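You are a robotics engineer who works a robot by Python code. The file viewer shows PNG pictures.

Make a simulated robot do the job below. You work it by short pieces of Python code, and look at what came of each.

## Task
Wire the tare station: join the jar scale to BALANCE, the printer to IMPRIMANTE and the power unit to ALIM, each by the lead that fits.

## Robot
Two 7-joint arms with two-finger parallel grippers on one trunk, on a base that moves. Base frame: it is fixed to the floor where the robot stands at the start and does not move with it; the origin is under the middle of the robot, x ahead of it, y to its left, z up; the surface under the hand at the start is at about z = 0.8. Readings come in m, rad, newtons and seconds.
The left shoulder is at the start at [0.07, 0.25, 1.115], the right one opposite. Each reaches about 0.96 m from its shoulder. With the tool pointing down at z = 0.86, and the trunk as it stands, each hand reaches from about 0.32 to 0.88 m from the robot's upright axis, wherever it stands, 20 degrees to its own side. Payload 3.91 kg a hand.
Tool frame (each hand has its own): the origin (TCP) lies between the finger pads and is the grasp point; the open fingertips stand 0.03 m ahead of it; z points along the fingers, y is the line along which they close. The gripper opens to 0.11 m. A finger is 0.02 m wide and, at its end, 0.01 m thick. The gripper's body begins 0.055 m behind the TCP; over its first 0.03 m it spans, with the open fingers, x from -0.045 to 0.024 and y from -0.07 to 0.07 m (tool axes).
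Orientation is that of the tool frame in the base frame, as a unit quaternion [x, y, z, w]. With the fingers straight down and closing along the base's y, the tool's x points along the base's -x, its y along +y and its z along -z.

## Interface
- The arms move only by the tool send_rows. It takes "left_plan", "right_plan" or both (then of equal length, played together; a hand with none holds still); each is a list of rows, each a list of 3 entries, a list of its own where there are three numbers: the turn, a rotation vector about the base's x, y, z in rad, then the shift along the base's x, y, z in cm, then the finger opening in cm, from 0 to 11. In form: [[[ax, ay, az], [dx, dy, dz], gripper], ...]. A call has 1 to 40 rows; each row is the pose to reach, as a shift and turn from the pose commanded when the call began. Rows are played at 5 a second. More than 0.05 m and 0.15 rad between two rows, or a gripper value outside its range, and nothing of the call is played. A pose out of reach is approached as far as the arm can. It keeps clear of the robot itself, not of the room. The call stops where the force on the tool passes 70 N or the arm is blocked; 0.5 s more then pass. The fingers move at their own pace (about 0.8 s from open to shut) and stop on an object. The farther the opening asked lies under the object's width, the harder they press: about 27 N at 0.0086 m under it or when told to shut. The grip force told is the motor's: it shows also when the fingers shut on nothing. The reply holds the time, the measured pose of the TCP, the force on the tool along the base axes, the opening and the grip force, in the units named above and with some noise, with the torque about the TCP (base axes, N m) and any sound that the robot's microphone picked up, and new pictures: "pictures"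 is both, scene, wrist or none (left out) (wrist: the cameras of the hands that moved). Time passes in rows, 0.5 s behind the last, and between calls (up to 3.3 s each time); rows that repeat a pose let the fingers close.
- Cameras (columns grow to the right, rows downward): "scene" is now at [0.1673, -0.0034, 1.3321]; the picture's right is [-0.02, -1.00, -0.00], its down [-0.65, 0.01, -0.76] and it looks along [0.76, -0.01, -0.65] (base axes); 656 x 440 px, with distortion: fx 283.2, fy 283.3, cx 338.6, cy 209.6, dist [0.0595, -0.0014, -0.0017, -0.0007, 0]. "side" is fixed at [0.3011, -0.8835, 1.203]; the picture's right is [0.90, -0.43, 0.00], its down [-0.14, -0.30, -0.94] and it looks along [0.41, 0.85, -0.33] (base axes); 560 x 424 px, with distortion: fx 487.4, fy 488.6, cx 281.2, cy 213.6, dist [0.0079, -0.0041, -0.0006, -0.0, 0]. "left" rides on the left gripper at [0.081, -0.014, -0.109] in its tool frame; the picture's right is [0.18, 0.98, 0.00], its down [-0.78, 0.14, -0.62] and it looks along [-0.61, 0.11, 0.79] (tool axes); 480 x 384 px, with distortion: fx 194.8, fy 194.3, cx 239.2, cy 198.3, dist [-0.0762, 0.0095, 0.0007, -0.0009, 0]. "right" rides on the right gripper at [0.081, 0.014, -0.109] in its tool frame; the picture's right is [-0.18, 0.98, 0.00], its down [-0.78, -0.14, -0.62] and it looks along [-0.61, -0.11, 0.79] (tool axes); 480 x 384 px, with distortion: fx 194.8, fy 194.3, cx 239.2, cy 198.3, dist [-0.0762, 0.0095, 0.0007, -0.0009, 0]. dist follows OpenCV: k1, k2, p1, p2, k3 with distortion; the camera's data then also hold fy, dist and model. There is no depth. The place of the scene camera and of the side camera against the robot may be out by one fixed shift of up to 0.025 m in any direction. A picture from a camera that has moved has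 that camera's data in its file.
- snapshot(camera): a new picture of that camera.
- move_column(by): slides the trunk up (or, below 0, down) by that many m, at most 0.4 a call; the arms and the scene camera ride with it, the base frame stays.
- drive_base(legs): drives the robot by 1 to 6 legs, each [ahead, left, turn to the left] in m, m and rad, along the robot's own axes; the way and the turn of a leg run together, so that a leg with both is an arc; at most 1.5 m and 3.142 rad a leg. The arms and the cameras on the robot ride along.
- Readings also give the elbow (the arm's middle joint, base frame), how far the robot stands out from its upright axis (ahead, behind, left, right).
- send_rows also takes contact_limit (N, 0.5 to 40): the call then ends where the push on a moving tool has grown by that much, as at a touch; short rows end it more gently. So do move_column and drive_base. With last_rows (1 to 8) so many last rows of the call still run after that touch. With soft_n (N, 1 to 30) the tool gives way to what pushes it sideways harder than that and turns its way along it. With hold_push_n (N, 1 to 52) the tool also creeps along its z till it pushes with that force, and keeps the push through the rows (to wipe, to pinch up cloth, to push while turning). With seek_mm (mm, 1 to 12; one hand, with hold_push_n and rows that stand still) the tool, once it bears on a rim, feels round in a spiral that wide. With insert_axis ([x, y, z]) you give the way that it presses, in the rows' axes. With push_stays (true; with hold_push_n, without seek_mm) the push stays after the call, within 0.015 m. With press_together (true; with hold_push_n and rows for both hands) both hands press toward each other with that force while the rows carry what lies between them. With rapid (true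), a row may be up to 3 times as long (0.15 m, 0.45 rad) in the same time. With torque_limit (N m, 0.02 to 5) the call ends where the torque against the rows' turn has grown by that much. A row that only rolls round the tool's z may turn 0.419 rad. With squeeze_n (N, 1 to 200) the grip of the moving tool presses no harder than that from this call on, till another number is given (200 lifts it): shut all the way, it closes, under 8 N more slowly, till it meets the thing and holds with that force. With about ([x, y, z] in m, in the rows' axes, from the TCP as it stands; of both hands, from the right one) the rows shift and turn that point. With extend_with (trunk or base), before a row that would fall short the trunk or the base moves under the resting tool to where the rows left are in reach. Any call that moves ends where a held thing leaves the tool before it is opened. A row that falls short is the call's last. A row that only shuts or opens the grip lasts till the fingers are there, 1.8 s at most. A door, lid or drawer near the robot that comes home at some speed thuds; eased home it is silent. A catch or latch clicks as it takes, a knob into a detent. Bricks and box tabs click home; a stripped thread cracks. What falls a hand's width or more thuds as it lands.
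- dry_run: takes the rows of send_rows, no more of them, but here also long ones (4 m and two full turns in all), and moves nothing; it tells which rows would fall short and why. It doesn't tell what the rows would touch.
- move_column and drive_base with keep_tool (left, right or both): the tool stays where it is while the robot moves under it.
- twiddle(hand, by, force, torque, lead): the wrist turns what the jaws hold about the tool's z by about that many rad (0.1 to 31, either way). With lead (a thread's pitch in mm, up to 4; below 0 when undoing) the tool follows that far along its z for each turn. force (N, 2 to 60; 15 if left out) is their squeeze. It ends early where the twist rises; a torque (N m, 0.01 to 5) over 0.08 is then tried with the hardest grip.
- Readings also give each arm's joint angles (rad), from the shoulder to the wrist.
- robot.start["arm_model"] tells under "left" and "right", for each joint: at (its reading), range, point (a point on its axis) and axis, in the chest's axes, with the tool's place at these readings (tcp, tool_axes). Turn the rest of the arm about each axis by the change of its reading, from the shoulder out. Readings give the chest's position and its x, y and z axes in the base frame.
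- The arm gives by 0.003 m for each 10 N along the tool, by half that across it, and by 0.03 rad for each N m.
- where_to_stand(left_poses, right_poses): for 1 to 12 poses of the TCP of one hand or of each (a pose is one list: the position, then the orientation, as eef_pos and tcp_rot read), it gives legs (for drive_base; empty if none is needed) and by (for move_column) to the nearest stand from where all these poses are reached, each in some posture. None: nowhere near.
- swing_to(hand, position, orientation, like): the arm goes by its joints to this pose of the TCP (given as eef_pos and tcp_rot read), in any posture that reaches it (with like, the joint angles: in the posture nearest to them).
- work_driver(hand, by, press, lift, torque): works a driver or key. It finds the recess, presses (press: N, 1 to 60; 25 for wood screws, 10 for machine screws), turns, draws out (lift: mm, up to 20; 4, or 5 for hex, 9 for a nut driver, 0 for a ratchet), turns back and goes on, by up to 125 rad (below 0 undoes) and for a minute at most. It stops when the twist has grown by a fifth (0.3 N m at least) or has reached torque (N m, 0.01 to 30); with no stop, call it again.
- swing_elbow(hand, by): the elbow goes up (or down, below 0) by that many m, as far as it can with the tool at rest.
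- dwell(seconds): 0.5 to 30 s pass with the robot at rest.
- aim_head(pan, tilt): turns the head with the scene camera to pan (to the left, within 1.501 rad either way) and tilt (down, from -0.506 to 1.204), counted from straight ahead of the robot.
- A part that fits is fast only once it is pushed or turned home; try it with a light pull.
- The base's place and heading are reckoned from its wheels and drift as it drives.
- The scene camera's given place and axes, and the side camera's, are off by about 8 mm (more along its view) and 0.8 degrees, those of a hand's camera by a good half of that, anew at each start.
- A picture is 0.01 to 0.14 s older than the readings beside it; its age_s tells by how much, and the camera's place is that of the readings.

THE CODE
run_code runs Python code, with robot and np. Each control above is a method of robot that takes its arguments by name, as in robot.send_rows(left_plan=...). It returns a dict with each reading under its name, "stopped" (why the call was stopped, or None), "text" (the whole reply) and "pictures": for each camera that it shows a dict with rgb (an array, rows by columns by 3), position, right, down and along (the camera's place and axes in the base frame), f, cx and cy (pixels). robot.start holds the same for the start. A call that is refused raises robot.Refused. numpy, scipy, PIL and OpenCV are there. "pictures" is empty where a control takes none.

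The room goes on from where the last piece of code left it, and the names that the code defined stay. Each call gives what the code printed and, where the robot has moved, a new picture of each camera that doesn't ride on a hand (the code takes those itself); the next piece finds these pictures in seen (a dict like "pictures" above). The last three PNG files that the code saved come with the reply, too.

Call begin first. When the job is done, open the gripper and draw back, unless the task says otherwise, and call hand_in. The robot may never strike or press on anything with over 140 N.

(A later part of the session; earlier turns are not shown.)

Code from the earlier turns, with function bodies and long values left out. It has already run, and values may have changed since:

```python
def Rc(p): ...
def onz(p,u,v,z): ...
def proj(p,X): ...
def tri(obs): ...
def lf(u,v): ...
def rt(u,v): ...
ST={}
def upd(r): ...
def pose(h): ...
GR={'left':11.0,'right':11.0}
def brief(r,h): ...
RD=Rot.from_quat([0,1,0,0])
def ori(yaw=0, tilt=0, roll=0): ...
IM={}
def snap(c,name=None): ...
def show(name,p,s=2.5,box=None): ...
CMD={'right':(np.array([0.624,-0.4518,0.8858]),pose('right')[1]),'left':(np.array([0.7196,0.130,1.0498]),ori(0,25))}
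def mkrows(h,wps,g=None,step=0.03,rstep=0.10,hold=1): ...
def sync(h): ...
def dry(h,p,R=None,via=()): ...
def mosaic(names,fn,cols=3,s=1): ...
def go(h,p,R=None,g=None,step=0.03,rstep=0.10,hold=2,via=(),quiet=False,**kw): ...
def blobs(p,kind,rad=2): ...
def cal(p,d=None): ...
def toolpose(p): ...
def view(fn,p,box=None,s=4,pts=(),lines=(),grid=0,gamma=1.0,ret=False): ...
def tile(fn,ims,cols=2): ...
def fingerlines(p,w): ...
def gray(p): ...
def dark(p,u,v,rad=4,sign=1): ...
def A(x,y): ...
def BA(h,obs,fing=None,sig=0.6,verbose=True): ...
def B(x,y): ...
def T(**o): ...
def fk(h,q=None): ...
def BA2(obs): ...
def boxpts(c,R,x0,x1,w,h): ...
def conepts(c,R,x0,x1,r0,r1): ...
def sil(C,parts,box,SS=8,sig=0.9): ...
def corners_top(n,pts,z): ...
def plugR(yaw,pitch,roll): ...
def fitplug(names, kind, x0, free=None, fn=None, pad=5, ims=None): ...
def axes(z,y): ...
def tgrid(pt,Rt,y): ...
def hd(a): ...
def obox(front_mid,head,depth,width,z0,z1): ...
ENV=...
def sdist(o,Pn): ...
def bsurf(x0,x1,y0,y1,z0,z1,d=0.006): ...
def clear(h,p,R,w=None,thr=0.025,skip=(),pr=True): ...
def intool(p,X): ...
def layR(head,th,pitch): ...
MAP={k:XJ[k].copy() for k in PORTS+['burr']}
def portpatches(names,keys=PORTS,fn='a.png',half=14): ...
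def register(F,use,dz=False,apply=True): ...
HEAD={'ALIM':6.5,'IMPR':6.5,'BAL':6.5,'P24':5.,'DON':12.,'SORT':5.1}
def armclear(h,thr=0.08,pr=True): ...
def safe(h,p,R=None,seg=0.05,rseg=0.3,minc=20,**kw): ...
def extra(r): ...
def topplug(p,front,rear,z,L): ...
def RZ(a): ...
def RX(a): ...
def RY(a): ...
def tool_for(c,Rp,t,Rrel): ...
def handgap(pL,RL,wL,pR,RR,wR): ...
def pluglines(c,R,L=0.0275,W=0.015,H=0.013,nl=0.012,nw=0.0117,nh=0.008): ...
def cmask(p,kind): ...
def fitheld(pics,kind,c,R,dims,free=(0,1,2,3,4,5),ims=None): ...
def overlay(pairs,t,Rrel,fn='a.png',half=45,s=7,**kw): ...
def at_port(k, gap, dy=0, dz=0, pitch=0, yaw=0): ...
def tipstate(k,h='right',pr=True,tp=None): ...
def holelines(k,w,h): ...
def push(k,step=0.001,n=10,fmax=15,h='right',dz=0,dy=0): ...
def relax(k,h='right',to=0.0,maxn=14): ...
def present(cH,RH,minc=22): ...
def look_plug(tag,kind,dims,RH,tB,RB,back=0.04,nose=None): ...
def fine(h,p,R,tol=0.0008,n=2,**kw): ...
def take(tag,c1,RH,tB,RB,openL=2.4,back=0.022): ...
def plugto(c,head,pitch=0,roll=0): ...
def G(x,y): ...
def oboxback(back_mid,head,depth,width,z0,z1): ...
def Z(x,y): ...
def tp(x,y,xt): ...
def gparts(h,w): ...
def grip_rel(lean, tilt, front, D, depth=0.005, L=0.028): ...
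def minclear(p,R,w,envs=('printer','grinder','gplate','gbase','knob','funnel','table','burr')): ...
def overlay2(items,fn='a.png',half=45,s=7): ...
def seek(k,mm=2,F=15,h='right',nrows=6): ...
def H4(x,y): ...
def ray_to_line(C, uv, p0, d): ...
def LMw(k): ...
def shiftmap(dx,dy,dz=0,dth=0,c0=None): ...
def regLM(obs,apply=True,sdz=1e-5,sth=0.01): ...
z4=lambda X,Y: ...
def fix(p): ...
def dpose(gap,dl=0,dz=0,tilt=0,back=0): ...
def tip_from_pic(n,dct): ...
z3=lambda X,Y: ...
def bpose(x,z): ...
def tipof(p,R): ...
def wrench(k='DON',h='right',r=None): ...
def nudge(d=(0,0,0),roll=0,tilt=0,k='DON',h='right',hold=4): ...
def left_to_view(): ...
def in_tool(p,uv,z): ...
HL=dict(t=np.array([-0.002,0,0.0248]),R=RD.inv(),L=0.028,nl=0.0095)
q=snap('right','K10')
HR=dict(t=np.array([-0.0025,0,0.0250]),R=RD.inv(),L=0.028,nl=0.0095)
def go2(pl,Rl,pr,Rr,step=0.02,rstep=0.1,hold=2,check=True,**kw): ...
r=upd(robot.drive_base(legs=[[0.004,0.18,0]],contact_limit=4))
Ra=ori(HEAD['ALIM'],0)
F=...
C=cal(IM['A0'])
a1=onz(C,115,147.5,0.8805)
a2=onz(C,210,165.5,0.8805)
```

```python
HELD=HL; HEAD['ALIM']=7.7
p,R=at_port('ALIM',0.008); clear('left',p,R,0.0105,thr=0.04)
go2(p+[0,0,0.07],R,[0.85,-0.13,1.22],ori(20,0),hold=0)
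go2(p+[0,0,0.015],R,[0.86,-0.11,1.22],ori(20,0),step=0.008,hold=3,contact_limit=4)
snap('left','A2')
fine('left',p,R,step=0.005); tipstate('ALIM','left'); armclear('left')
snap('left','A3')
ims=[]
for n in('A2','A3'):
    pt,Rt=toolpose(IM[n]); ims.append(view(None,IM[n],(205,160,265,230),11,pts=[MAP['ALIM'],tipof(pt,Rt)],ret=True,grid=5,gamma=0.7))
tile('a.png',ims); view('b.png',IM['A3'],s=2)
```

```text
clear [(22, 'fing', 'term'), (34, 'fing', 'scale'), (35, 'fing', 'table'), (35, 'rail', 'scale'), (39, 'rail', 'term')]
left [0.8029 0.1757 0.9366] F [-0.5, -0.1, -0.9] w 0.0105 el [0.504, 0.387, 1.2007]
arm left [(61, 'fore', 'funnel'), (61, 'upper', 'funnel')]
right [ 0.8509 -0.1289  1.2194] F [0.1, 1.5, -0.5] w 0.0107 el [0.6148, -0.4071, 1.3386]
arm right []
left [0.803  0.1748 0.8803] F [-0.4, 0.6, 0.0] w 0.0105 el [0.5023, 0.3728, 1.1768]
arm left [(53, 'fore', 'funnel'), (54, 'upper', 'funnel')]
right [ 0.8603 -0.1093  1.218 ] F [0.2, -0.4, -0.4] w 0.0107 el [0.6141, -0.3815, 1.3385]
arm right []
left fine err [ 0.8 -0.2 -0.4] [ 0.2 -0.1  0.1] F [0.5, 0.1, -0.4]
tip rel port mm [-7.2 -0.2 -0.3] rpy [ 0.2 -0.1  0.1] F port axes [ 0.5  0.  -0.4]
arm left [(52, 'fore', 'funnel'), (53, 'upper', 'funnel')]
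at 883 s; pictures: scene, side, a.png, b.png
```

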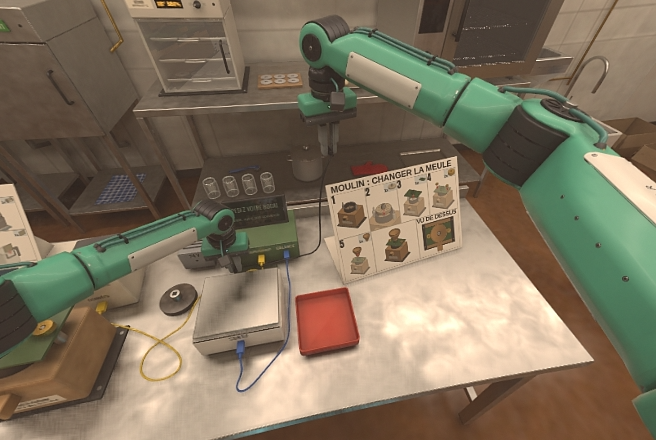

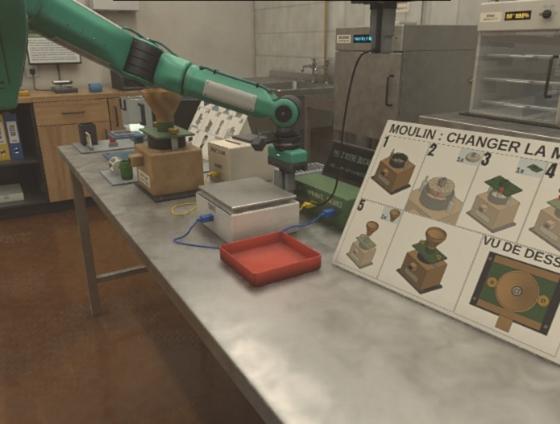

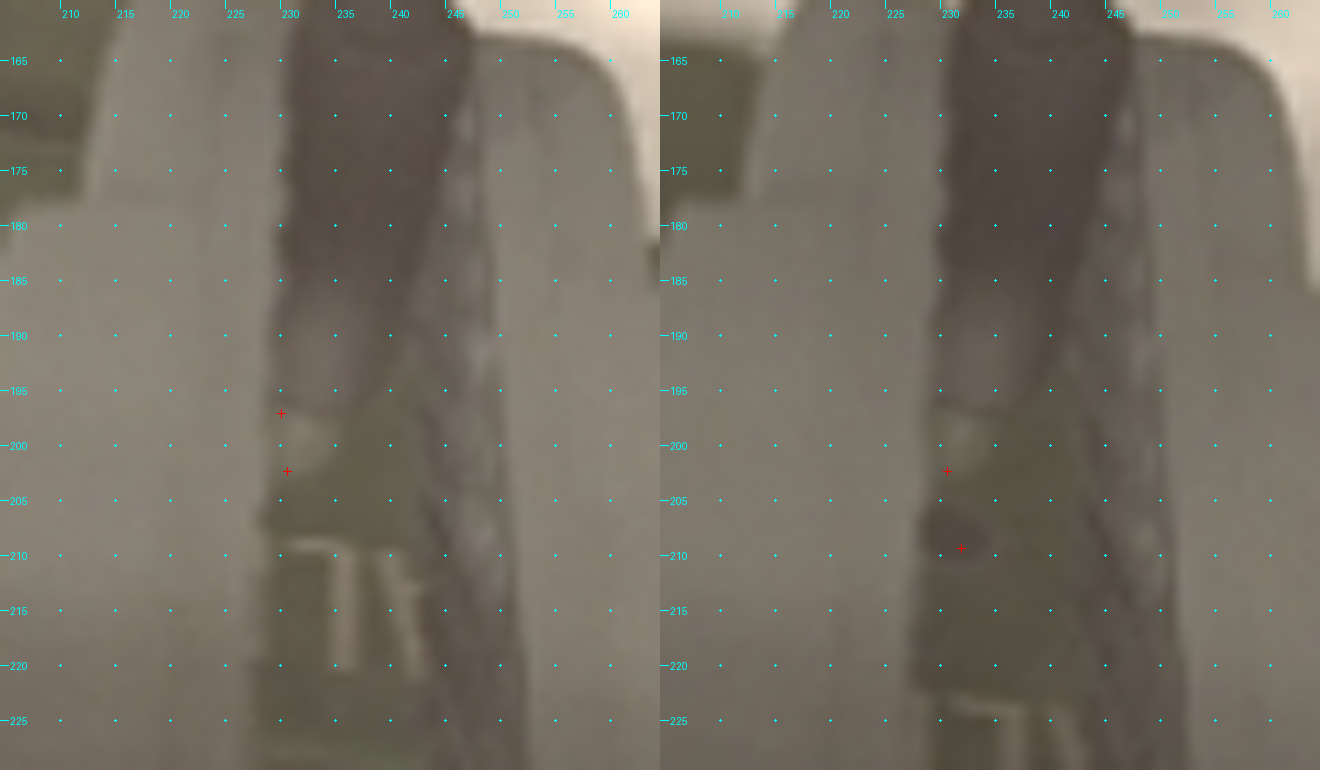

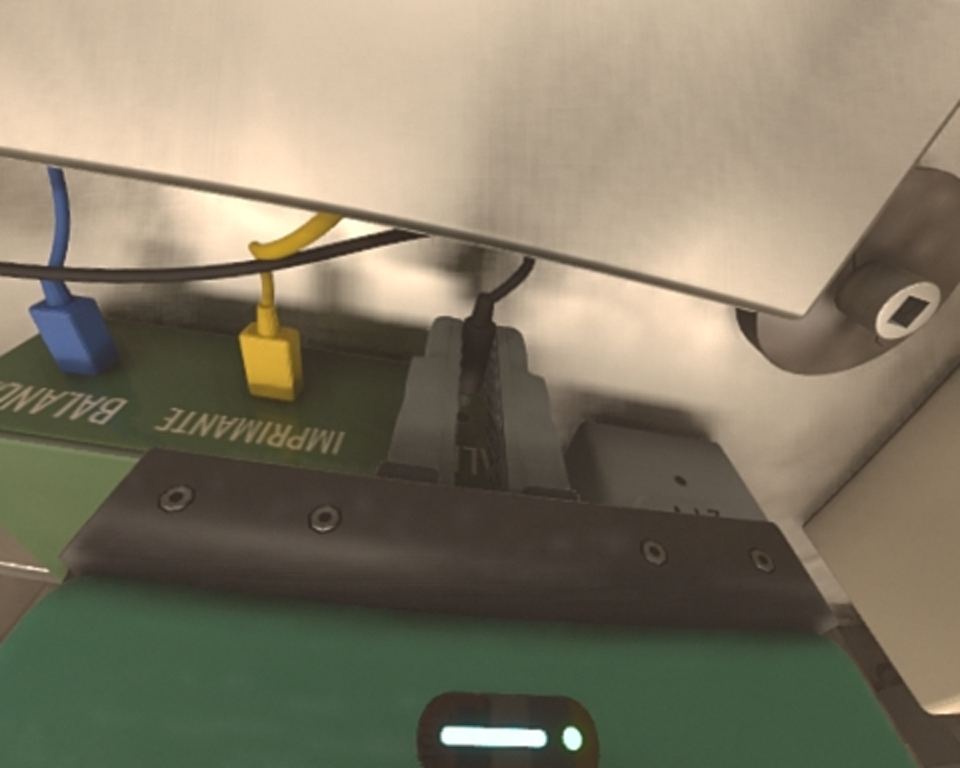

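```python
F,Tq=nudge(d=(4,0,0),k='ALIM',h='left',hold=2)
for i in range(12):
    F,Tq=nudge(d=(1,0,0),k='ALIM',h='left',hold=2)
    if abs(F[0])>5 or np.hypot(F[1],F[2])>4: break
q=snap('left','A4'); pt,Rt=toolpose(q); view('a.png',q,(205,160,265,230),11,pts=[MAP['ALIM'],tipof(pt,Rt)],grid=5,gamma=0.6); armclear('left')
```

```text
tip [-4.2  0.9  0.4] rpy [ 0.2 -0.1  0.1] F [ 0.4 -0.2 -0.2] Ttip [ 0.02  -0.028  0.004] w 0.0105 L [ 0.4 -0.2 -0.2]
tip [-2.9 -0.1 -1. ] rpy [ 0.2 -0.1  0.1] F [-0.5 -0.9 -0.1] Ttip [ 0.015 -0.004  0.034] w 0.0105 L [-0.5 -0.9 -0.1]
tip [-1.1 -1.3  0.2] rpy [ 0.2 -0.1  0.1] F [-1.1  0.3 -0.5] Ttip [ 0.01  -0.052 -0.009] w 0.0105 L [-1.1  0.3 -0.5]
tip [-0.9 -0.8 -0. ] rpy [ 0.2 -0.1  0.1] F [-0.5  0.3 -0.5] Ttip [-0.025 -0.012  0.023] w 0.0105 L [-0.5  0.3 -0.5]
tip [-1.3  0.5 -0.6] rpy [0.1 0.1 0.2] F [-2.2  2.7  0.3] Ttip [-0.038  0.021  0.031] w 0.0105 L [-2.2  2.7  0.3]
tip [ 1.1  0.4 -0.3] rpy [ 0.1 -0.   0.1] F [-2.2  2.6 -0.3] Ttip [-0.001  0.041 -0.037] w 0.0105 L [-2.2  2.6 -0.3]
tip [ 2.9  1.8 -2.2] rpy [ 0.1 -0.   0.1] F [-4.4  1.9  0.8] Ttip [-0.041 -0.039  0.011] w 0.0105 L [-4.4  1.9  0.8]
tip [ 3.4  1.8 -2.2] rpy [0.1 0.1 0.1] F [-5.   1.9  1.4] Ttip [-0.003  0.017  0.002] w 0.0105 L [-5.   1.9  1.4]
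tip [ 2.7  1.3 -0.4] rpy [ 0.2 -0.   0.2] F [-6.3  3.1  2.2] Ttip [-0.026 -0.027 -0.01 ] w 0.0105 L [-6.3  3.1  2.2]
arm left [(58, 'fore', 'funnel'), (58, 'upper', 'funnel')]
at 890 s; pictures: scene, side, a.png
```

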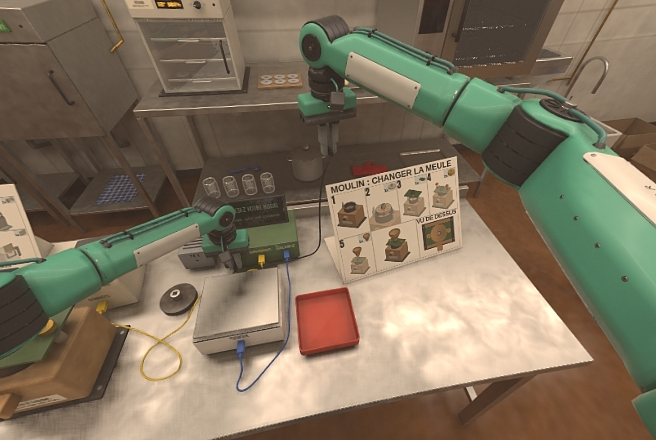

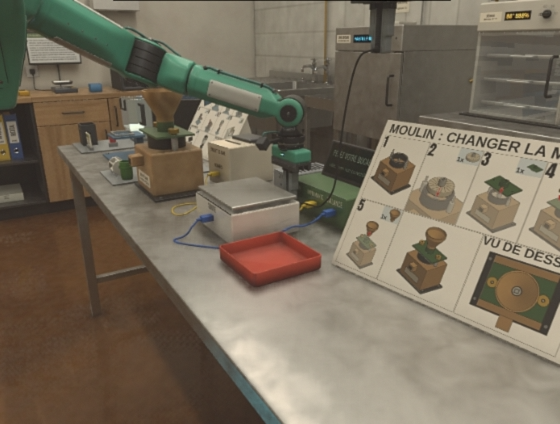

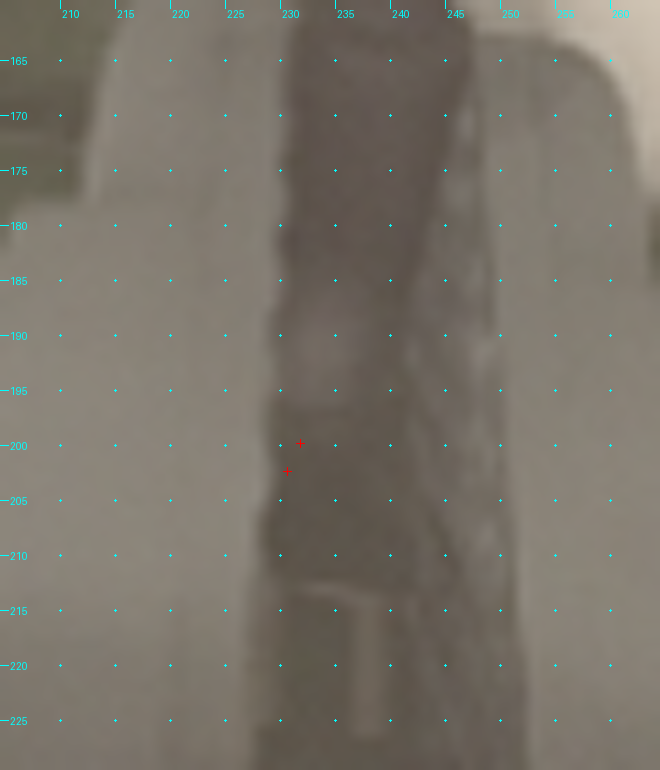

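```python
def drive_home(k,h,fmax=16,n=16,after=3):
    F,Tq=wrench(k,h); snapped=None
    for i in range(n):
        lat=np.clip(np.where(np.abs(F[1:])>1.2,F[1:],0)*0.17,-0.6,0.6)
        p,R=CMD[h]; r=go(h,p+RZ(HEAD[k]).apply(np.array([1.0,lat[0],lat[1]])/1000),R,step=0.002,hold=2,quiet=True)
        F,Tq=wrench(k,h)
        if 'heard' in r['text']: snapped=i
        if abs(F[0])>fmax or np.hypot(F[1],F[2])>8 or r['stopped'] or ST[h+'_width']<0.009: break
    return snapped
print(drive_home('ALIM','left')); armclear('left')
```

```text
tip [ 2.7  1.3 -0.4] rpy [ 0.2 -0.   0.2] F [-6.3  3.1  2.2] Ttip [-0.026 -0.027 -0.01 ] w 0.0105 L [-6.3  3.1  2.2]
tip [ 3.1  1.2 -0.3] rpy [0.2 0.1 0.2] F [-6.9  2.6  2.3] Ttip [-0.001 -0.001  0.001] w 0.0105 L [-6.9  2.6  2.3]
tip [ 3.8  1.4 -0.9] rpy [0.1 0.4 0.1] F [-7.6  1.  -0.1] Ttip [0.002 0.015 0.013] w 0.0105 L [-7.6  1.  -0.1]
tip [ 4.2  1.5 -0.8] rpy [0.2 0.6 0.1] F [-9.8  1.3  1. ] Ttip [0.029 0.013 0.045] w 0.0105 L [-9.8  1.3  1. ]
tip [ 3.8  1.8 -1.8] rpy [0.2 0.6 0.1] F [-10.9   1.9   0.4] Ttip [-0.024 -0.015  0.041] w 0.0105 L [-10.9   1.9   0.4]
tip [6.2 1.3 0.5] rpy [0.1 0.4 0.1] F [-8.7  2.1  0.9] Ttip [-0.013  0.022 -0.004] w 0.0105 L [-8.7  2.1  0.9]
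  >> heard: snap
tip [ 6.5  1.9 -1.2] rpy [0.1 0.4 0.1] F [-9.5  2.   0.8] Ttip [-0.002 -0.012 -0.011] w 0.0105 L [-9.5  2.   0.8]
tip [ 8.5  1.7 -1.6] rpy [ 0.   0.6 -0.1] F [-8.9  0.5  1.1] Ttip [ 0.01  -0.027 -0.002] w 0.0105 L [-8.9  0.5  1.1]
tip [ 8.9  1.6 -1.7] rpy [-0.1  0.6 -0.1] F [-10.4  -0.9   0.4] Ttip [ 0.01  -0.047  0.034] w 0.0105 L [-10.4  -0.9   0.4]
tip [ 8.8  1.6 -1.8] rpy [-0.1  0.9 -0.1] F [-14.    0.8   2.1] Ttip [-0.015 -0.039  0.001] w 0.0105 L [-14.    0.8   2.1]
tip [ 8.9  1.6 -1.8] rpy [-0.1  0.9 -0.1] F [-13.9   1.    1.3] Ttip [-0.014 -0.016  0.017] w 0.0105 L [-13.9   1.    1.3]
tip [ 8.8  1.6 -1.8] rpy [-0.   1.  -0.1] F [-16.6   0.3   1.1] Ttip [ 0.045 -0.076  0.033] w 0.0105 L [-16.6   0.3   1.1]
5
arm left [(63, 'fore', 'funnel'), (63, 'upper', 'funnel')]
at 898 s; pictures: scene, side
```

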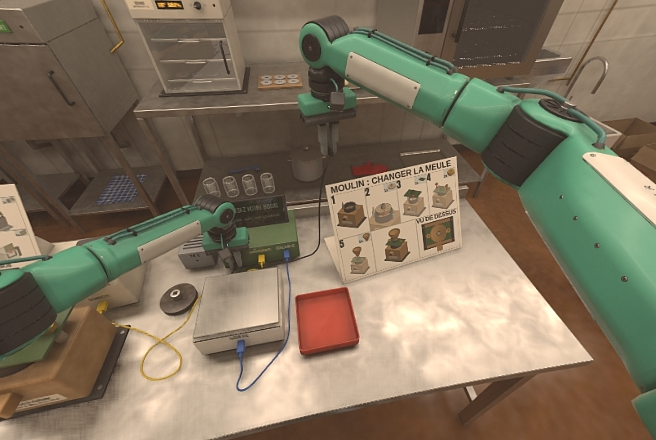

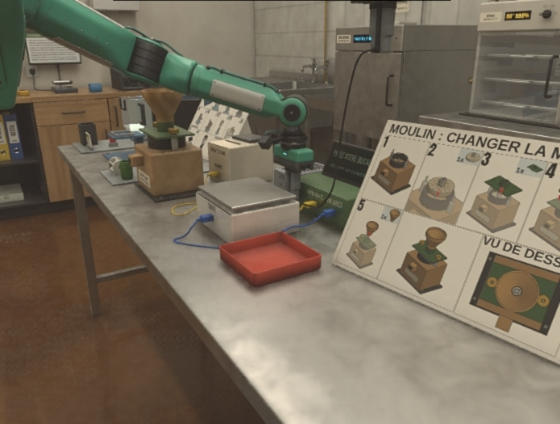

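```python
F,Tq=wrench('ALIM','left')
for i in range(14):
    F,Tq=nudge(d=(-2.0 if F[0]<-6 else -0.8,0,0),k='ALIM',h='left',hold=2)
    if F[0]>2.5: break
F,Tq=nudge(d=(1.2,0,0),k='ALIM',h='left',hold=2)
go('left',*CMD['left'],g=2.4,hold=2,quiet=True)
p,R=CMD['left']
r=go('left',p+[0,0,0.02]-hd(7.7)*0.002,R,step=0.006,hold=0,contact_limit=3)
r=go('left',p+[0,0,0.06]-hd(7.7)*0.005,R,step=0.015,hold=3); armclear('left')
q=snap('left','A5'); view('a.png',q,(60,40,400,240),4,gamma=0.7)
```

```text
tip [ 8.8  1.6 -1.8] rpy [-0.   1.  -0.1] F [-16.6   0.3   1.1] Ttip [ 0.045 -0.076  0.033] w 0.0105 L [-16.6   0.3   1.1]
tip [ 8.9  1.6 -1.8] rpy [-0.1  0.9 -0.1] F [-10.8   0.5  -1.2] Ttip [ 0.011 -0.064  0.019] w 0.0105 L [-10.8   0.5  -1.2]
tip [ 9.   1.8 -1.7] rpy [-0.1  0.6 -0. ] F [-8.  -0.3 -2.1] Ttip [ 0.007 -0.042  0.009] w 0.0105 L [-8.  -0.3 -2.1]
tip [ 9.1  1.8 -1.5] rpy [-0.1  0.1 -0. ] F [-4.3 -0.9 -1.7] Ttip [-0.012 -0.034  0.064] w 0.0105 L [-4.3 -0.9 -1.7]
tip [ 9.   1.8 -1.6] rpy [-0.1  0.1 -0. ] F [-0.6 -0.6 -3. ] Ttip [ 0.002 -0.039  0.026] w 0.0105 L [-0.6 -0.6 -3. ]
tip [ 9.   1.8 -1.6] rpy [-0.2  0.1 -0.1] F [ 3.3 -2.  -4.3] Ttip [ 0.001 -0.002 -0.001] w 0.0105 L [ 3.3 -2.  -4.3]
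tip [ 9.   1.8 -1.5] rpy [-0.1  0.1 -0. ] F [ 0.4  0.  -1.8] Ttip [-0.01  -0.024  0.029] w 0.0105 L [ 0.4  0.  -1.8]
left pos [0.8196 0.1785 0.885 ] err mm [ 1.8  0.1 -1.5] deg [-0.1  0.1 -0. ] F [0.0, -0.5, 0.0] T [-0.03, -0.03, -0.03] w 0.0245 gf 0.2 el [0.5085, 0.3623, 1.1795] q [ 1.12  0.52 -1.44  1.14  1.25 -1.32  0.73]
left pos [0.8137 0.1777 0.925 ] err mm [-1.1 -0.3 -1.5] deg [-0.1  0.1 -0. ] F [0.3, -0.1, 0.6] T [0.03, -0.01, -0.01] w 0.0245 gf 0.0 el [0.5064, 0.3773, 1.193] q [ 1.15  0.56 -1.42  1.23  1.26 -1.38  0.77]
arm left [(63, 'fore', 'funnel'), (63, 'upper', 'funnel')]
at 906 s; pictures: scene, side, a.png
```

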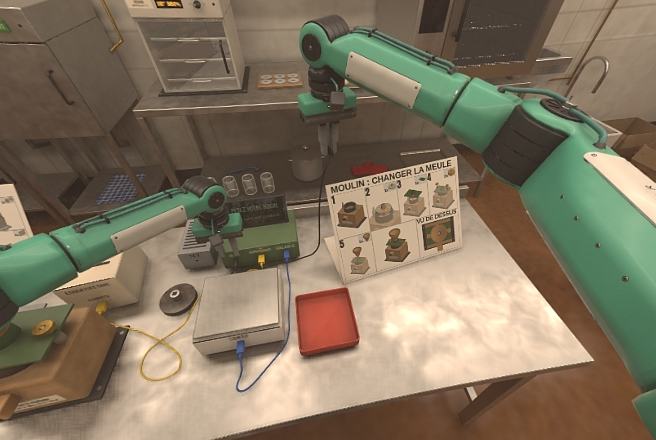

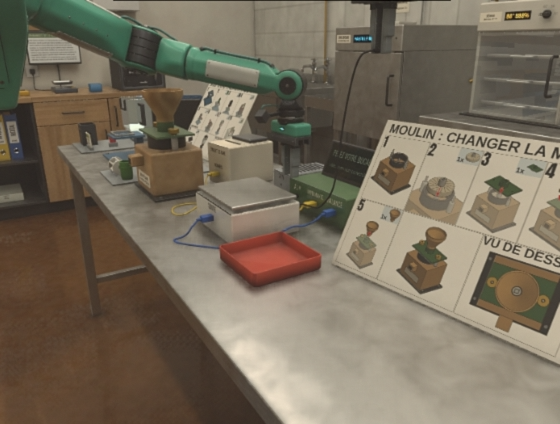

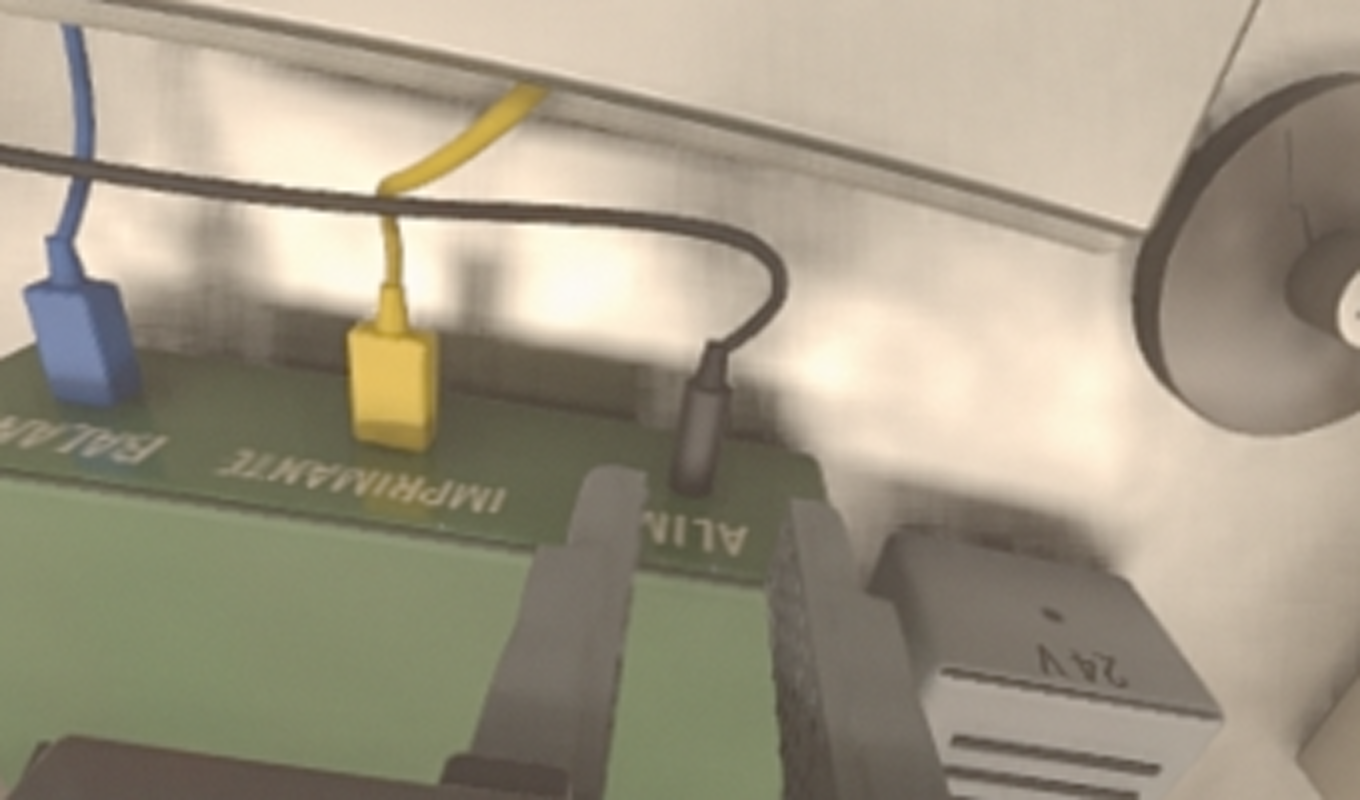

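```python
safe('left',[0.76,0.22,1.12],ori(7,0),seg=0.1)
safe('left',[0.60,0.36,1.30],ori(0,0),seg=0.12)
HELD=HR
pr,Rr=plugto([0.83,-0.02,1.275],10)
dry('right',pr,Rr)
go('right',pr,Rr,step=0.012,hold=3)
r=upd(robot.drive_base(legs=[[0.03,0.16,0]],contact_limit=3)); extra(r); sync('left'); sync('right'); print(r['stopped'],ST['robot x, y, heading'],pose('right')[0],ST['right_wrist_force'],ST['stands out'])
a_=snap('scene','s4'); b_=snap('side','d4')
tile('a.png',[view(None,a_,(240,170,400,330),4,ret=True,grid=20),view(None,b_,(220,90,380,250),4,ret=True,grid=20)])
```

```text
left pos [0.7615 0.2204 1.1197] err mm [ 1.5  0.4 -0.3] deg [-0.2  0.2 -0. ] F [-0.9, -0.9, 0.0] T [0.02, -0.02, 0.01] w 0.0245 gf 0.0 el [0.4708, 0.454, 1.2764] q [ 1.35  0.79 -1.31  1.6   1.43 -1.67  0.86]
arm left []
left pos [0.6024 0.3606 1.3011] err mm [2.4 0.6 1.1] deg [-0.3  0.1  0. ] F [0.6, 0.3, 0.5] T [-0.02, -0.01, 0.01] w 0.0245 gf 0.0 el [0.3202, 0.5484, 1.3419] q [ 1.55  1.25 -1.11  1.93  1.73 -1.98  0.66]
arm left []
every row is in reach
right pos [ 0.8272 -0.0194  1.2998] err mm [-0.3  1.  -0.2] deg [0.1 0.1 0.1] F [-0.1, -0.3, 0.0] T [0.02, 0.02, 0.0] w 0.0107 gf 26.8 el [0.6128, -0.3103, 1.3872] q [ 1.68  0.04 -1.3   0.99  1.51 -1.86  0.82]
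None [0.1561, 0.0864, 0.048] [0.8492 0.1469 1.3003] [-0.1, -0.5, -0.3] [0.748, 0.29, 0.706, 0.328]
at 922 s; pictures: scene, side, a.png
```

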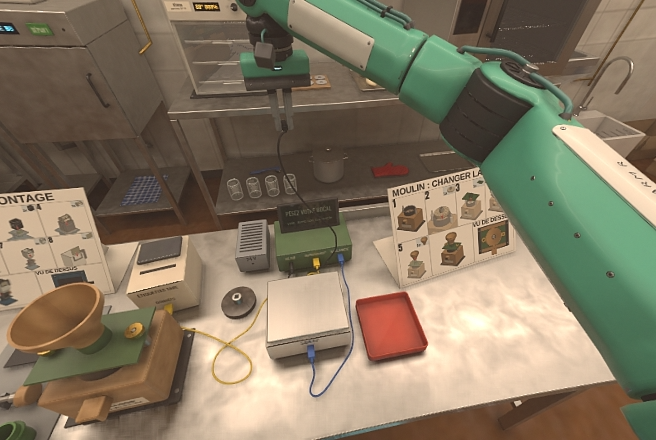

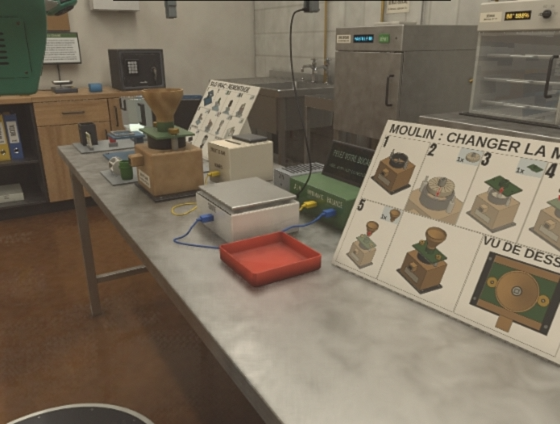

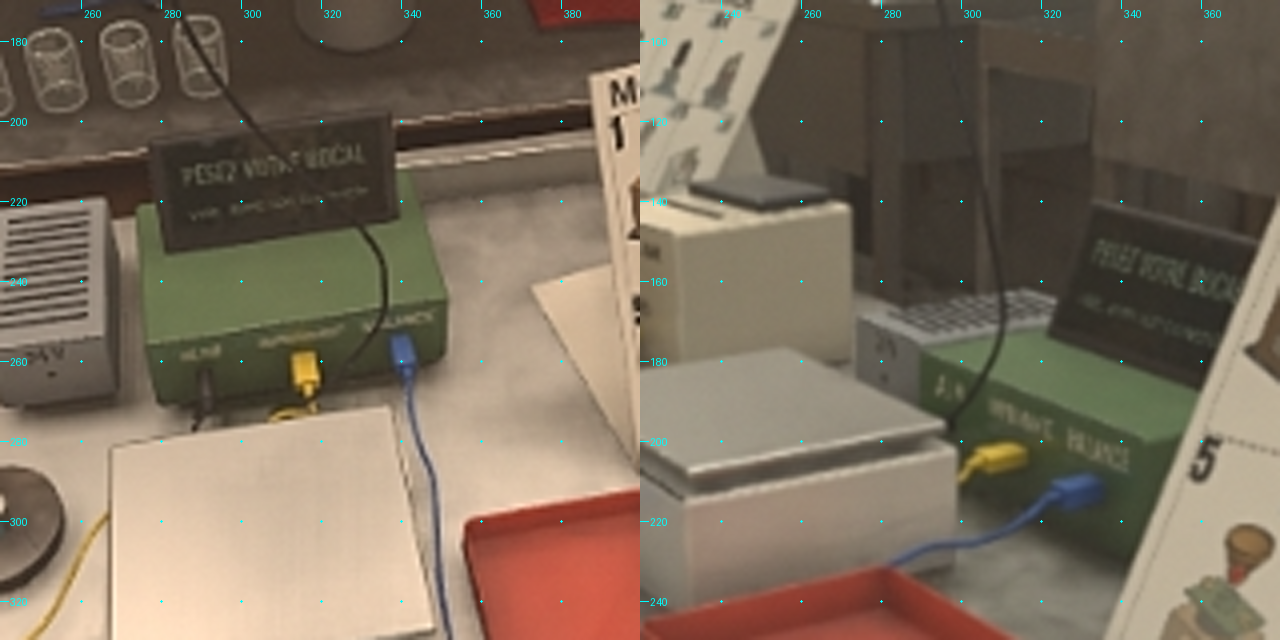

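```python
go('right',CMD['right'][0]+[-0.05,0,0.01],step=0.012,hold=0,quiet=True)
r=upd(robot.drive_base(legs=[[0.04,0.14,0]],contact_limit=3)); extra(r); sync('left'); sync('right'); print(r['stopped'],ST['robot x, y, heading'],pose('right')[0],ST['right_wrist_force'],pose('left')[0])
pa,Ra=plugto([0.83,0.40,1.255],7); pb,Rb=plugto([0.82,0.45,1.20],7)
handgap(*pose('left'),0.025,pb,Rb,0.011)
dry('right',pb,Rb,via=[(pa,Ra)])
armclear('left'); armclear('right')
```

```text
None [0.1904, 0.2238, 0.051] [0.833  0.2913 1.3109] [-0.3, 0.5, -0.3] [0.6552 0.6671 1.301 ]
hands []
every row is in reach
arm left []
arm right []
at 927 s; pictures: scene, side
```

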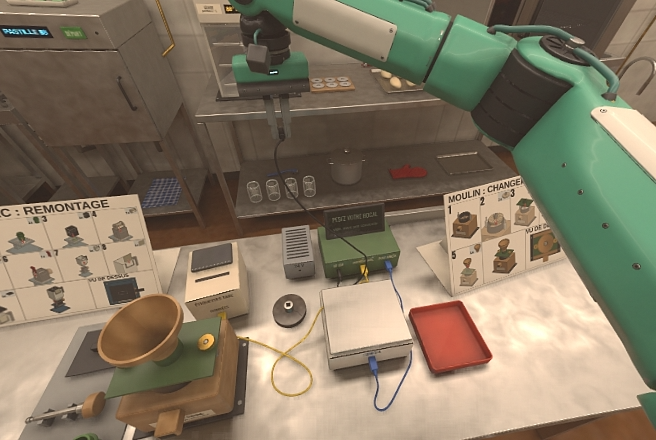

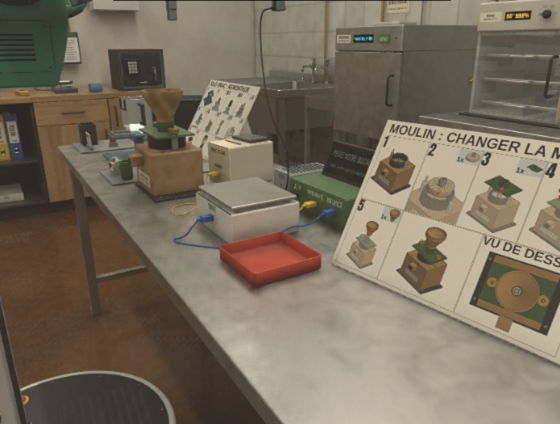

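```python
pa,Ra=plugto([0.835,0.40,1.27],7); pb,Rb=plugto([0.83,0.49,1.21],7)
rr=dry('right',pb,Rb,via=[(pa,Ra)])
r=go('right',pb,Rb,via=[(pa,Ra)],step=0.01,hold=3,contact_limit=2.5); armclear('right')
a_=snap('scene','s4'); b_=snap('side','d4')
tile('a.png',[view(None,a_,(240,170,400,330),4,ret=True,grid=20),view(None,b_,(200,90,360,250),4,ret=True,grid=20)])
```

```text
right hand would fall short: row 6 (row 6: joint 2 at its end (1 is at the shoulder); short by 0.009 m and 0.0 rad; no clear posture reaches the last pose from here; it does with the base 0.1 m ahead and 0.0 to the left; it does with the tool turned by [0.209, -0.157, 0.0] rad about the base axes; with extend_with the robot looks for a place from which the rows are in reach)
RESYNC None [ 0.003 -0.012  0.005] [ 0.0044 -0.0057 -0.0021]
right pos [0.8305 0.4777 1.24  ] err mm [  3. -12.   5.] deg [ 0.2 -0.3 -0.1] F [-0.2, -0.1, -0.8] T [-0.01, -0.01, 0.0] w 0.0107 gf 26.6 el [0.6225, 0.1616, 1.3878] q [ 1.72 -0.39 -1.52  0.61  1.66 -1.67  0.93]
  >> right hand out of reach, approached as far as the arm can: row 22 (row 22: joint 2 at its end (1 is at the shoulder); short by 0.012 m and 0.0 rad)
arm right []
at 936 s; pictures: scene, side, a.png
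```

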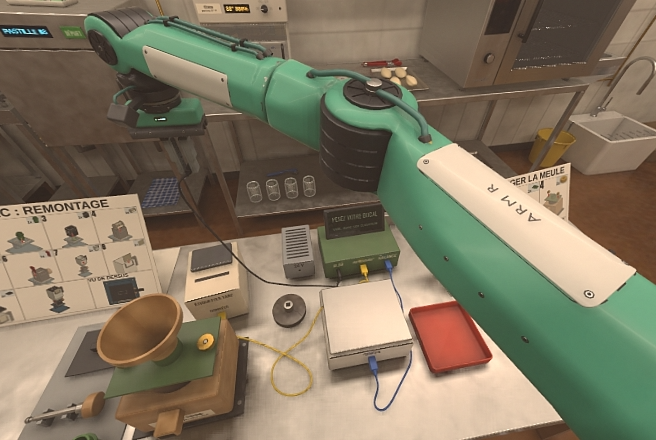

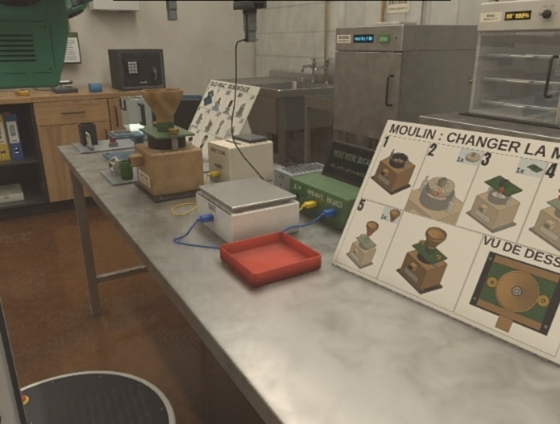

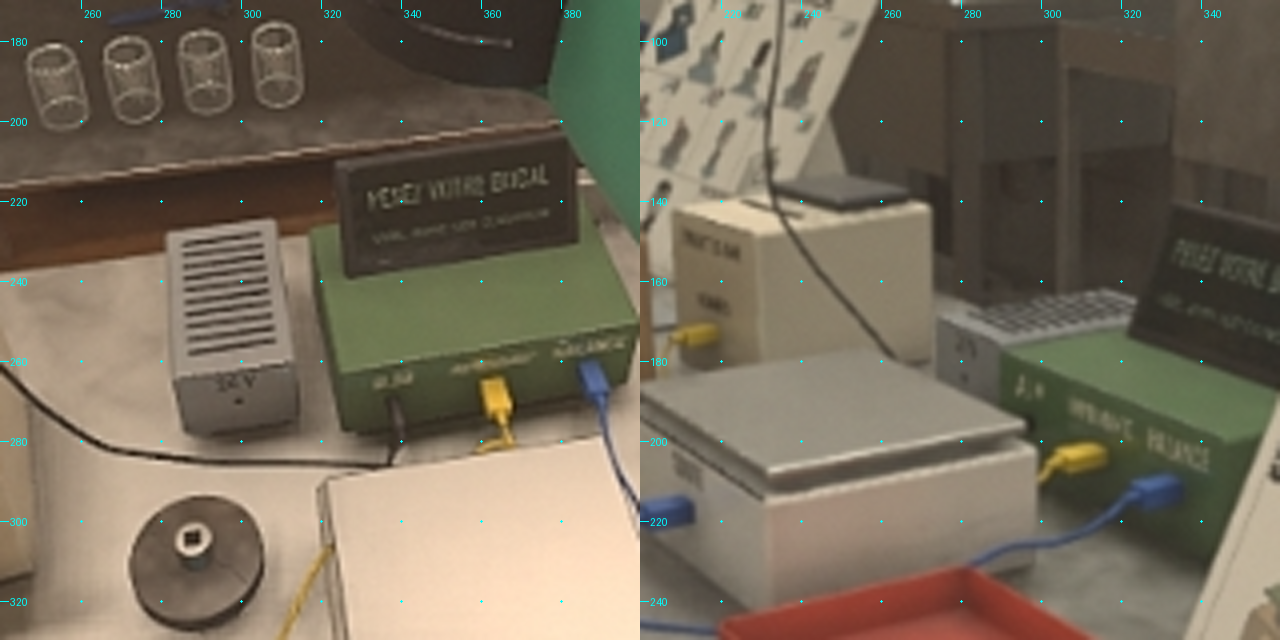

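```python
Rr=ori(6.5,0)
safe('right',[0.815,0.42,1.12],Rr,seg=0.07,step=0.015)
safe('right',[0.80,0.375,1.02],Rr,seg=0.06,step=0.015)
safe('right',[0.80,0.335,0.955],Rr,seg=0.05,step=0.015)
q=snap('right','P0'); view('a.png',q,s=2,grid=20,pts=[MAP['P24'],MAP['ALIM'],MAP['burr']],gamma=0.8)
```

```text
right pos [0.8118 0.4194 1.1186] err mm [-3.2 -0.6 -1.4] deg [ 0.1  0.2 -0.1] F [0.7, 0.3, -1.0] T [0.01, -0.03, -0.02] w 0.0107 gf 26.9 el [0.661, 0.0733, 1.3278] q [ 1.56 -0.15 -1.61  1.02  1.58 -1.53  1.11]
arm right []
right pos [0.7992 0.3737 1.02  ] err mm [-0.8 -1.3  0. ] deg [ 0.1  0.2 -0.1] F [-0.3, 0.2, 0.4] T [0.02, 0.03, 0.0] w 0.0107 gf 27.1 el [0.6708, 0.0274, 1.2765] q [ 1.42 -0.04 -1.7   1.16  1.48 -1.4   1.15]
arm right []
right pos [0.7992 0.3335 0.9538] err mm [-0.8 -1.5 -1.2] deg [ 0.1  0.2 -0.1] F [0.3, -0.4, -0.9] T [0.01, 0.02, -0.03] w 0.0107 gf 27.4 el [0.6615, 0.0015, 1.2449] q [ 1.35  0.04 -1.76  1.2   1.43 -1.31  1.14]
arm right []
at 945 s; pictures: scene, side, a.png
```

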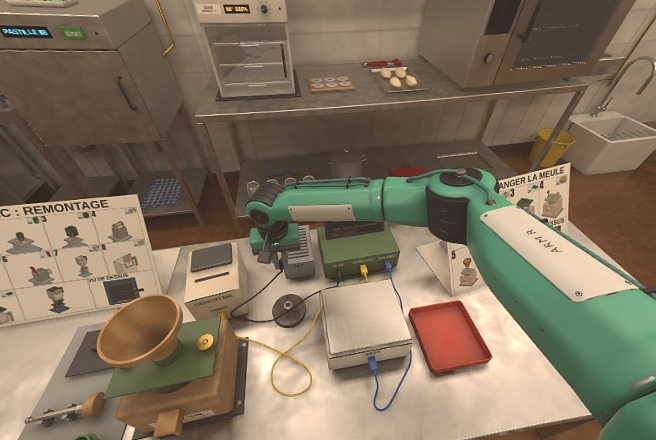

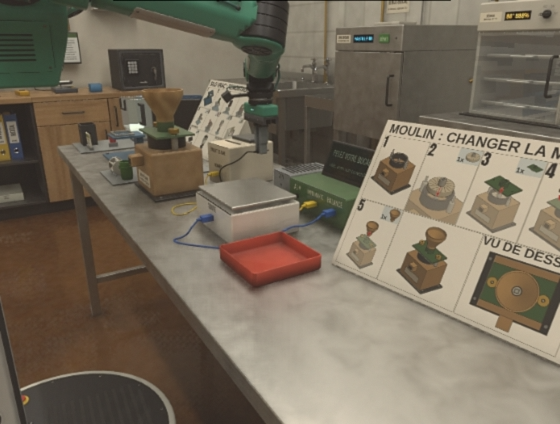

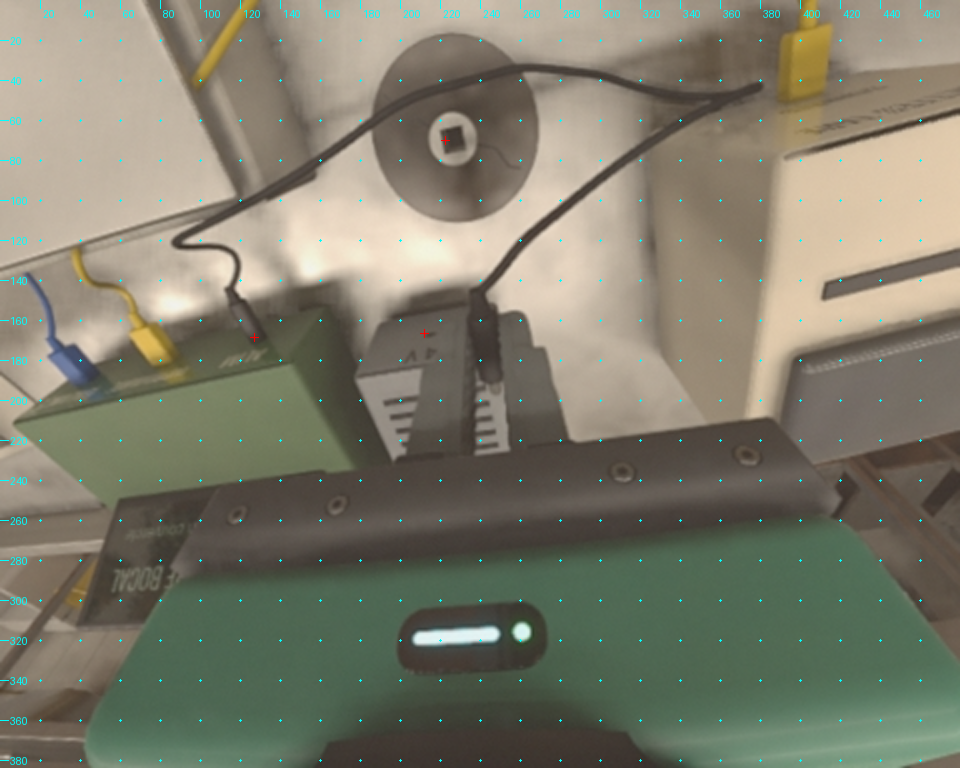

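```python
go('right',[0.80,0.332,0.905],Rr,step=0.012,hold=4); snap('right','P1')
go('right',[0.80,0.30,0.925],Rr,step=0.012,hold=0,quiet=True)
go('right',[0.80,0.258,0.925],Rr,step=0.012,hold=4); snap('right','P2'); armclear('right')
tile('a.png',[view(None,IM[n],(150,130,330,240),5,pts=[MAP['P24']],ret=True,grid=10,gamma=0.7) for n in('P1','P2')],1)
```

```text
right pos [0.7992 0.3309 0.9039] err mm [-0.8 -1.1 -1.1] deg [ 0.1  0.2 -0.1] F [0.2, -0.1, 0.4] T [0.0, 0.01, 0.02] w 0.0107 gf 26.9 el [0.6541, 0.006, 1.2167] q [ 1.27  0.02 -1.78  1.13  1.38 -1.25  1.1 ]
right pos [0.7982 0.2565 0.9238] err mm [-1.8 -1.5 -1.2] deg [ 0.1  0.2 -0.1] F [0.1, -0.6, 0.0] T [0.03, 0.0, -0.01] w 0.0107 gf 26.8 el [0.6597, -0.0689, 1.2307] q [ 1.31  0.21 -1.78  1.33  1.38 -1.26  1.11]
arm right []
at 950 s; pictures: scene, side, a.png
```

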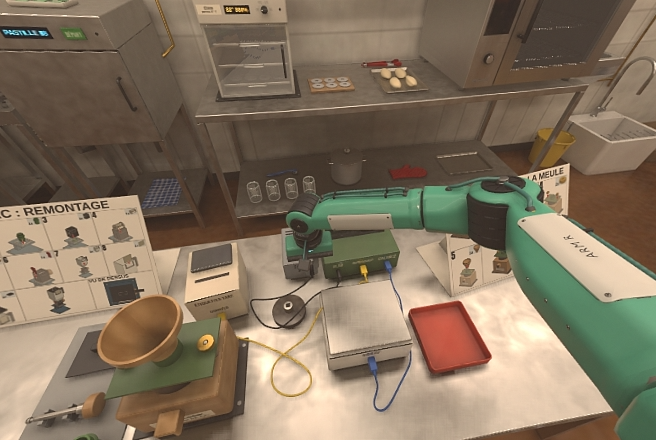

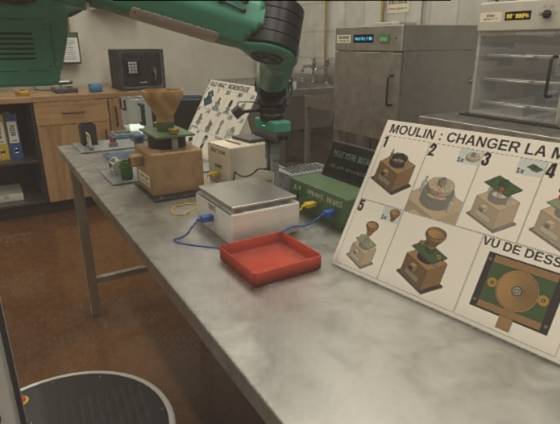

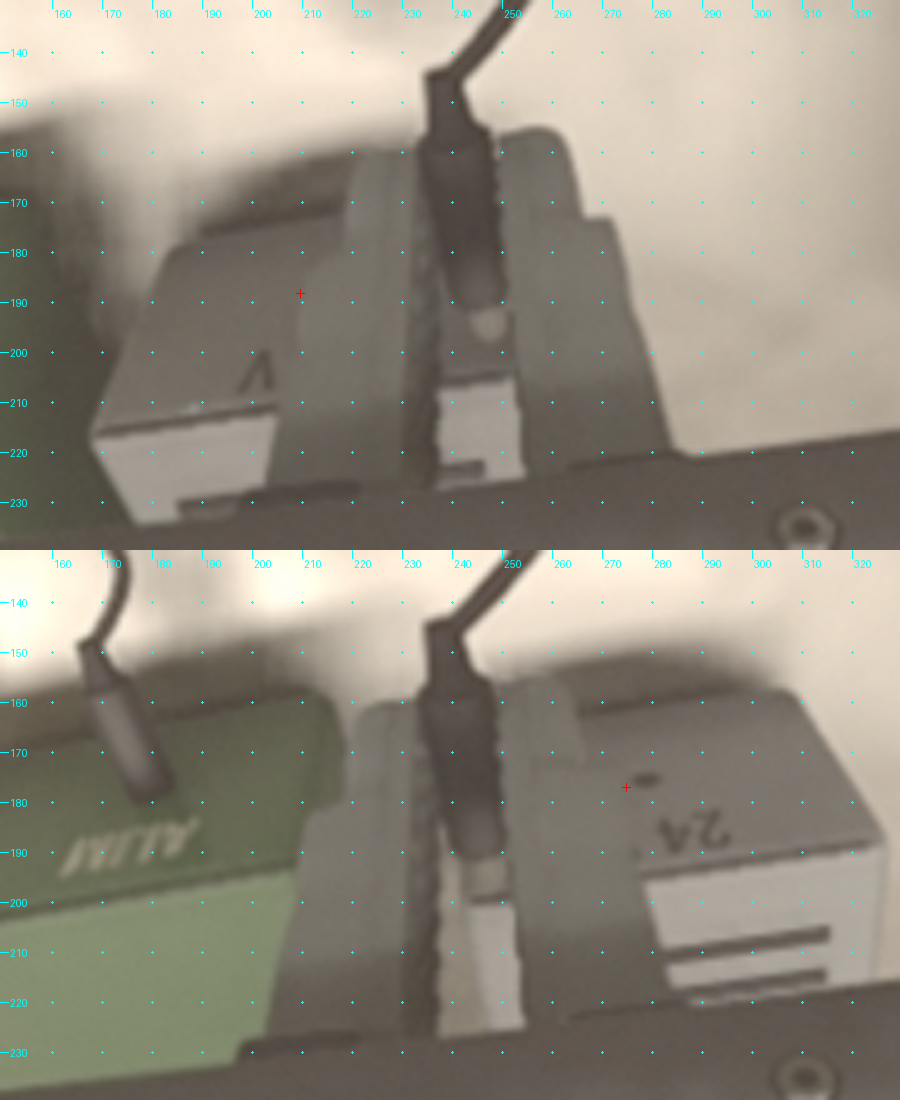

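```python
F={('P24','P2'):dark(IM['P2'],278.7,175.3,4),('P24','P0'):dark(IM['P0'],215,167,3),('burr','P0'):dark(IM['P0'],226.5,69.5,8)}
for (k,n),uv in F.items(): print(k,n,uv,onz(cal(IM[n]),*uv,0.8403),onz(cal(fix(IM[n])),*uv,0.8403))
register(F,[('P24','P2'),('P24','P0')]); print(MAP['P24'],HEAD['P24'])
Qp=RZ(HEAD['P24'])
C=cal(IM['P1']); a1=onz(C,168,217,0.872); a2=onz(C,252,205.3,0.872); print(a1,a2,np.degrees(np.arctan2(*(a2-a1)[[1,0]]))-90)
C=cal(IM['P2']); a1=onz(C,244,200.3,0.872); a2=onz(C,326,188,0.872); print(a1,a2,np.degrees(np.arctan2(*(a2-a1)[[1,0]]))-90)
print(ENV['power'][1],Qp.inv().apply(ENV['power'][1]-MAP['P24']))
def bp(x,l,z):
    p=MAP['P24']+Qp.apply([x,l,0]); p[2]=z; return p
pR,RR=at_port('P24',-0.005); 
for tl,rl in((10,15),(15,20),(20,25)):
    Rl=Qp*RX(-rl)*RY(-tl)*RZ(-90)*RD
    pl=bp(0.168,0.005,0.865); print(tl,rl,'wrist',pl-0.21*Rl.apply([0,0,1.]))
    clear('left',pl,Rl,0.0,thr=0.04); handgap(pl,Rl,0.0,pR,RR,0.011)
    dry('left',pl,Rl,via=[([0.85,0.50,1.22],Rl),(pl+[0,0.02,0.14],Rl)])
```

```text
P24 P2 (278.6928591957041, 175.6400917654651) [0.841  0.2967 0.8403] [0.8406 0.296  0.8403]
P24 P0 (214.82886596790306, 166.85092783477094) [0.8433 0.2961 0.8403] [0.8418 0.2961 0.8403]
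burr P0 (226.2493997303806, 69.31736702099249) [0.7357 0.3223 0.8403] [0.7349 0.322  0.8403]
shift mm [-0.6393  4.144   0.    ] deg 0.0 res [-0.2  0.8  0.2 -0.9]
[0.842  0.2965 0.8403] 6.55025987174499
[0.853  0.2518 0.872 ] [0.843  0.3367 0.872 ] 6.750860779166587
[0.8495 0.2555 0.872 ] [0.8387 0.3401 0.872 ] 7.279086228654165
[0.914  0.3048 0.836 ] [ 0.0725 -0.     -0.0043]
10 15 wrist [0.966  0.3697 1.0648]
clear [(5, 'fing', 'power'), (28, 'rail', 'power')]
hands []
left hand would fall short: row 20 (row 20: joint 4 at its end (1 is at the shoulder); short by 0.032 m and 0.0 rad; the last pose is in reach with the trunk moved by -0.05 m; with extend_with the robot looks for a place from which the rows are in reach)
15 20 wrist [0.9464 0.3834 1.0556]
clear [(3, 'fing', 'power'), (20, 'rail', 'power'), (37, 'hous', 'power')]
hands []
every row is in reach
20 25 wrist [0.9275 0.3953 1.0438]
clear [(2, 'fing', 'power'), (11, 'rail', 'power'), (27, 'cam', 'printer'), (27, 'hous', 'power')]
hands []
every row is in reach
at 950 s; pictures: scene, side
```

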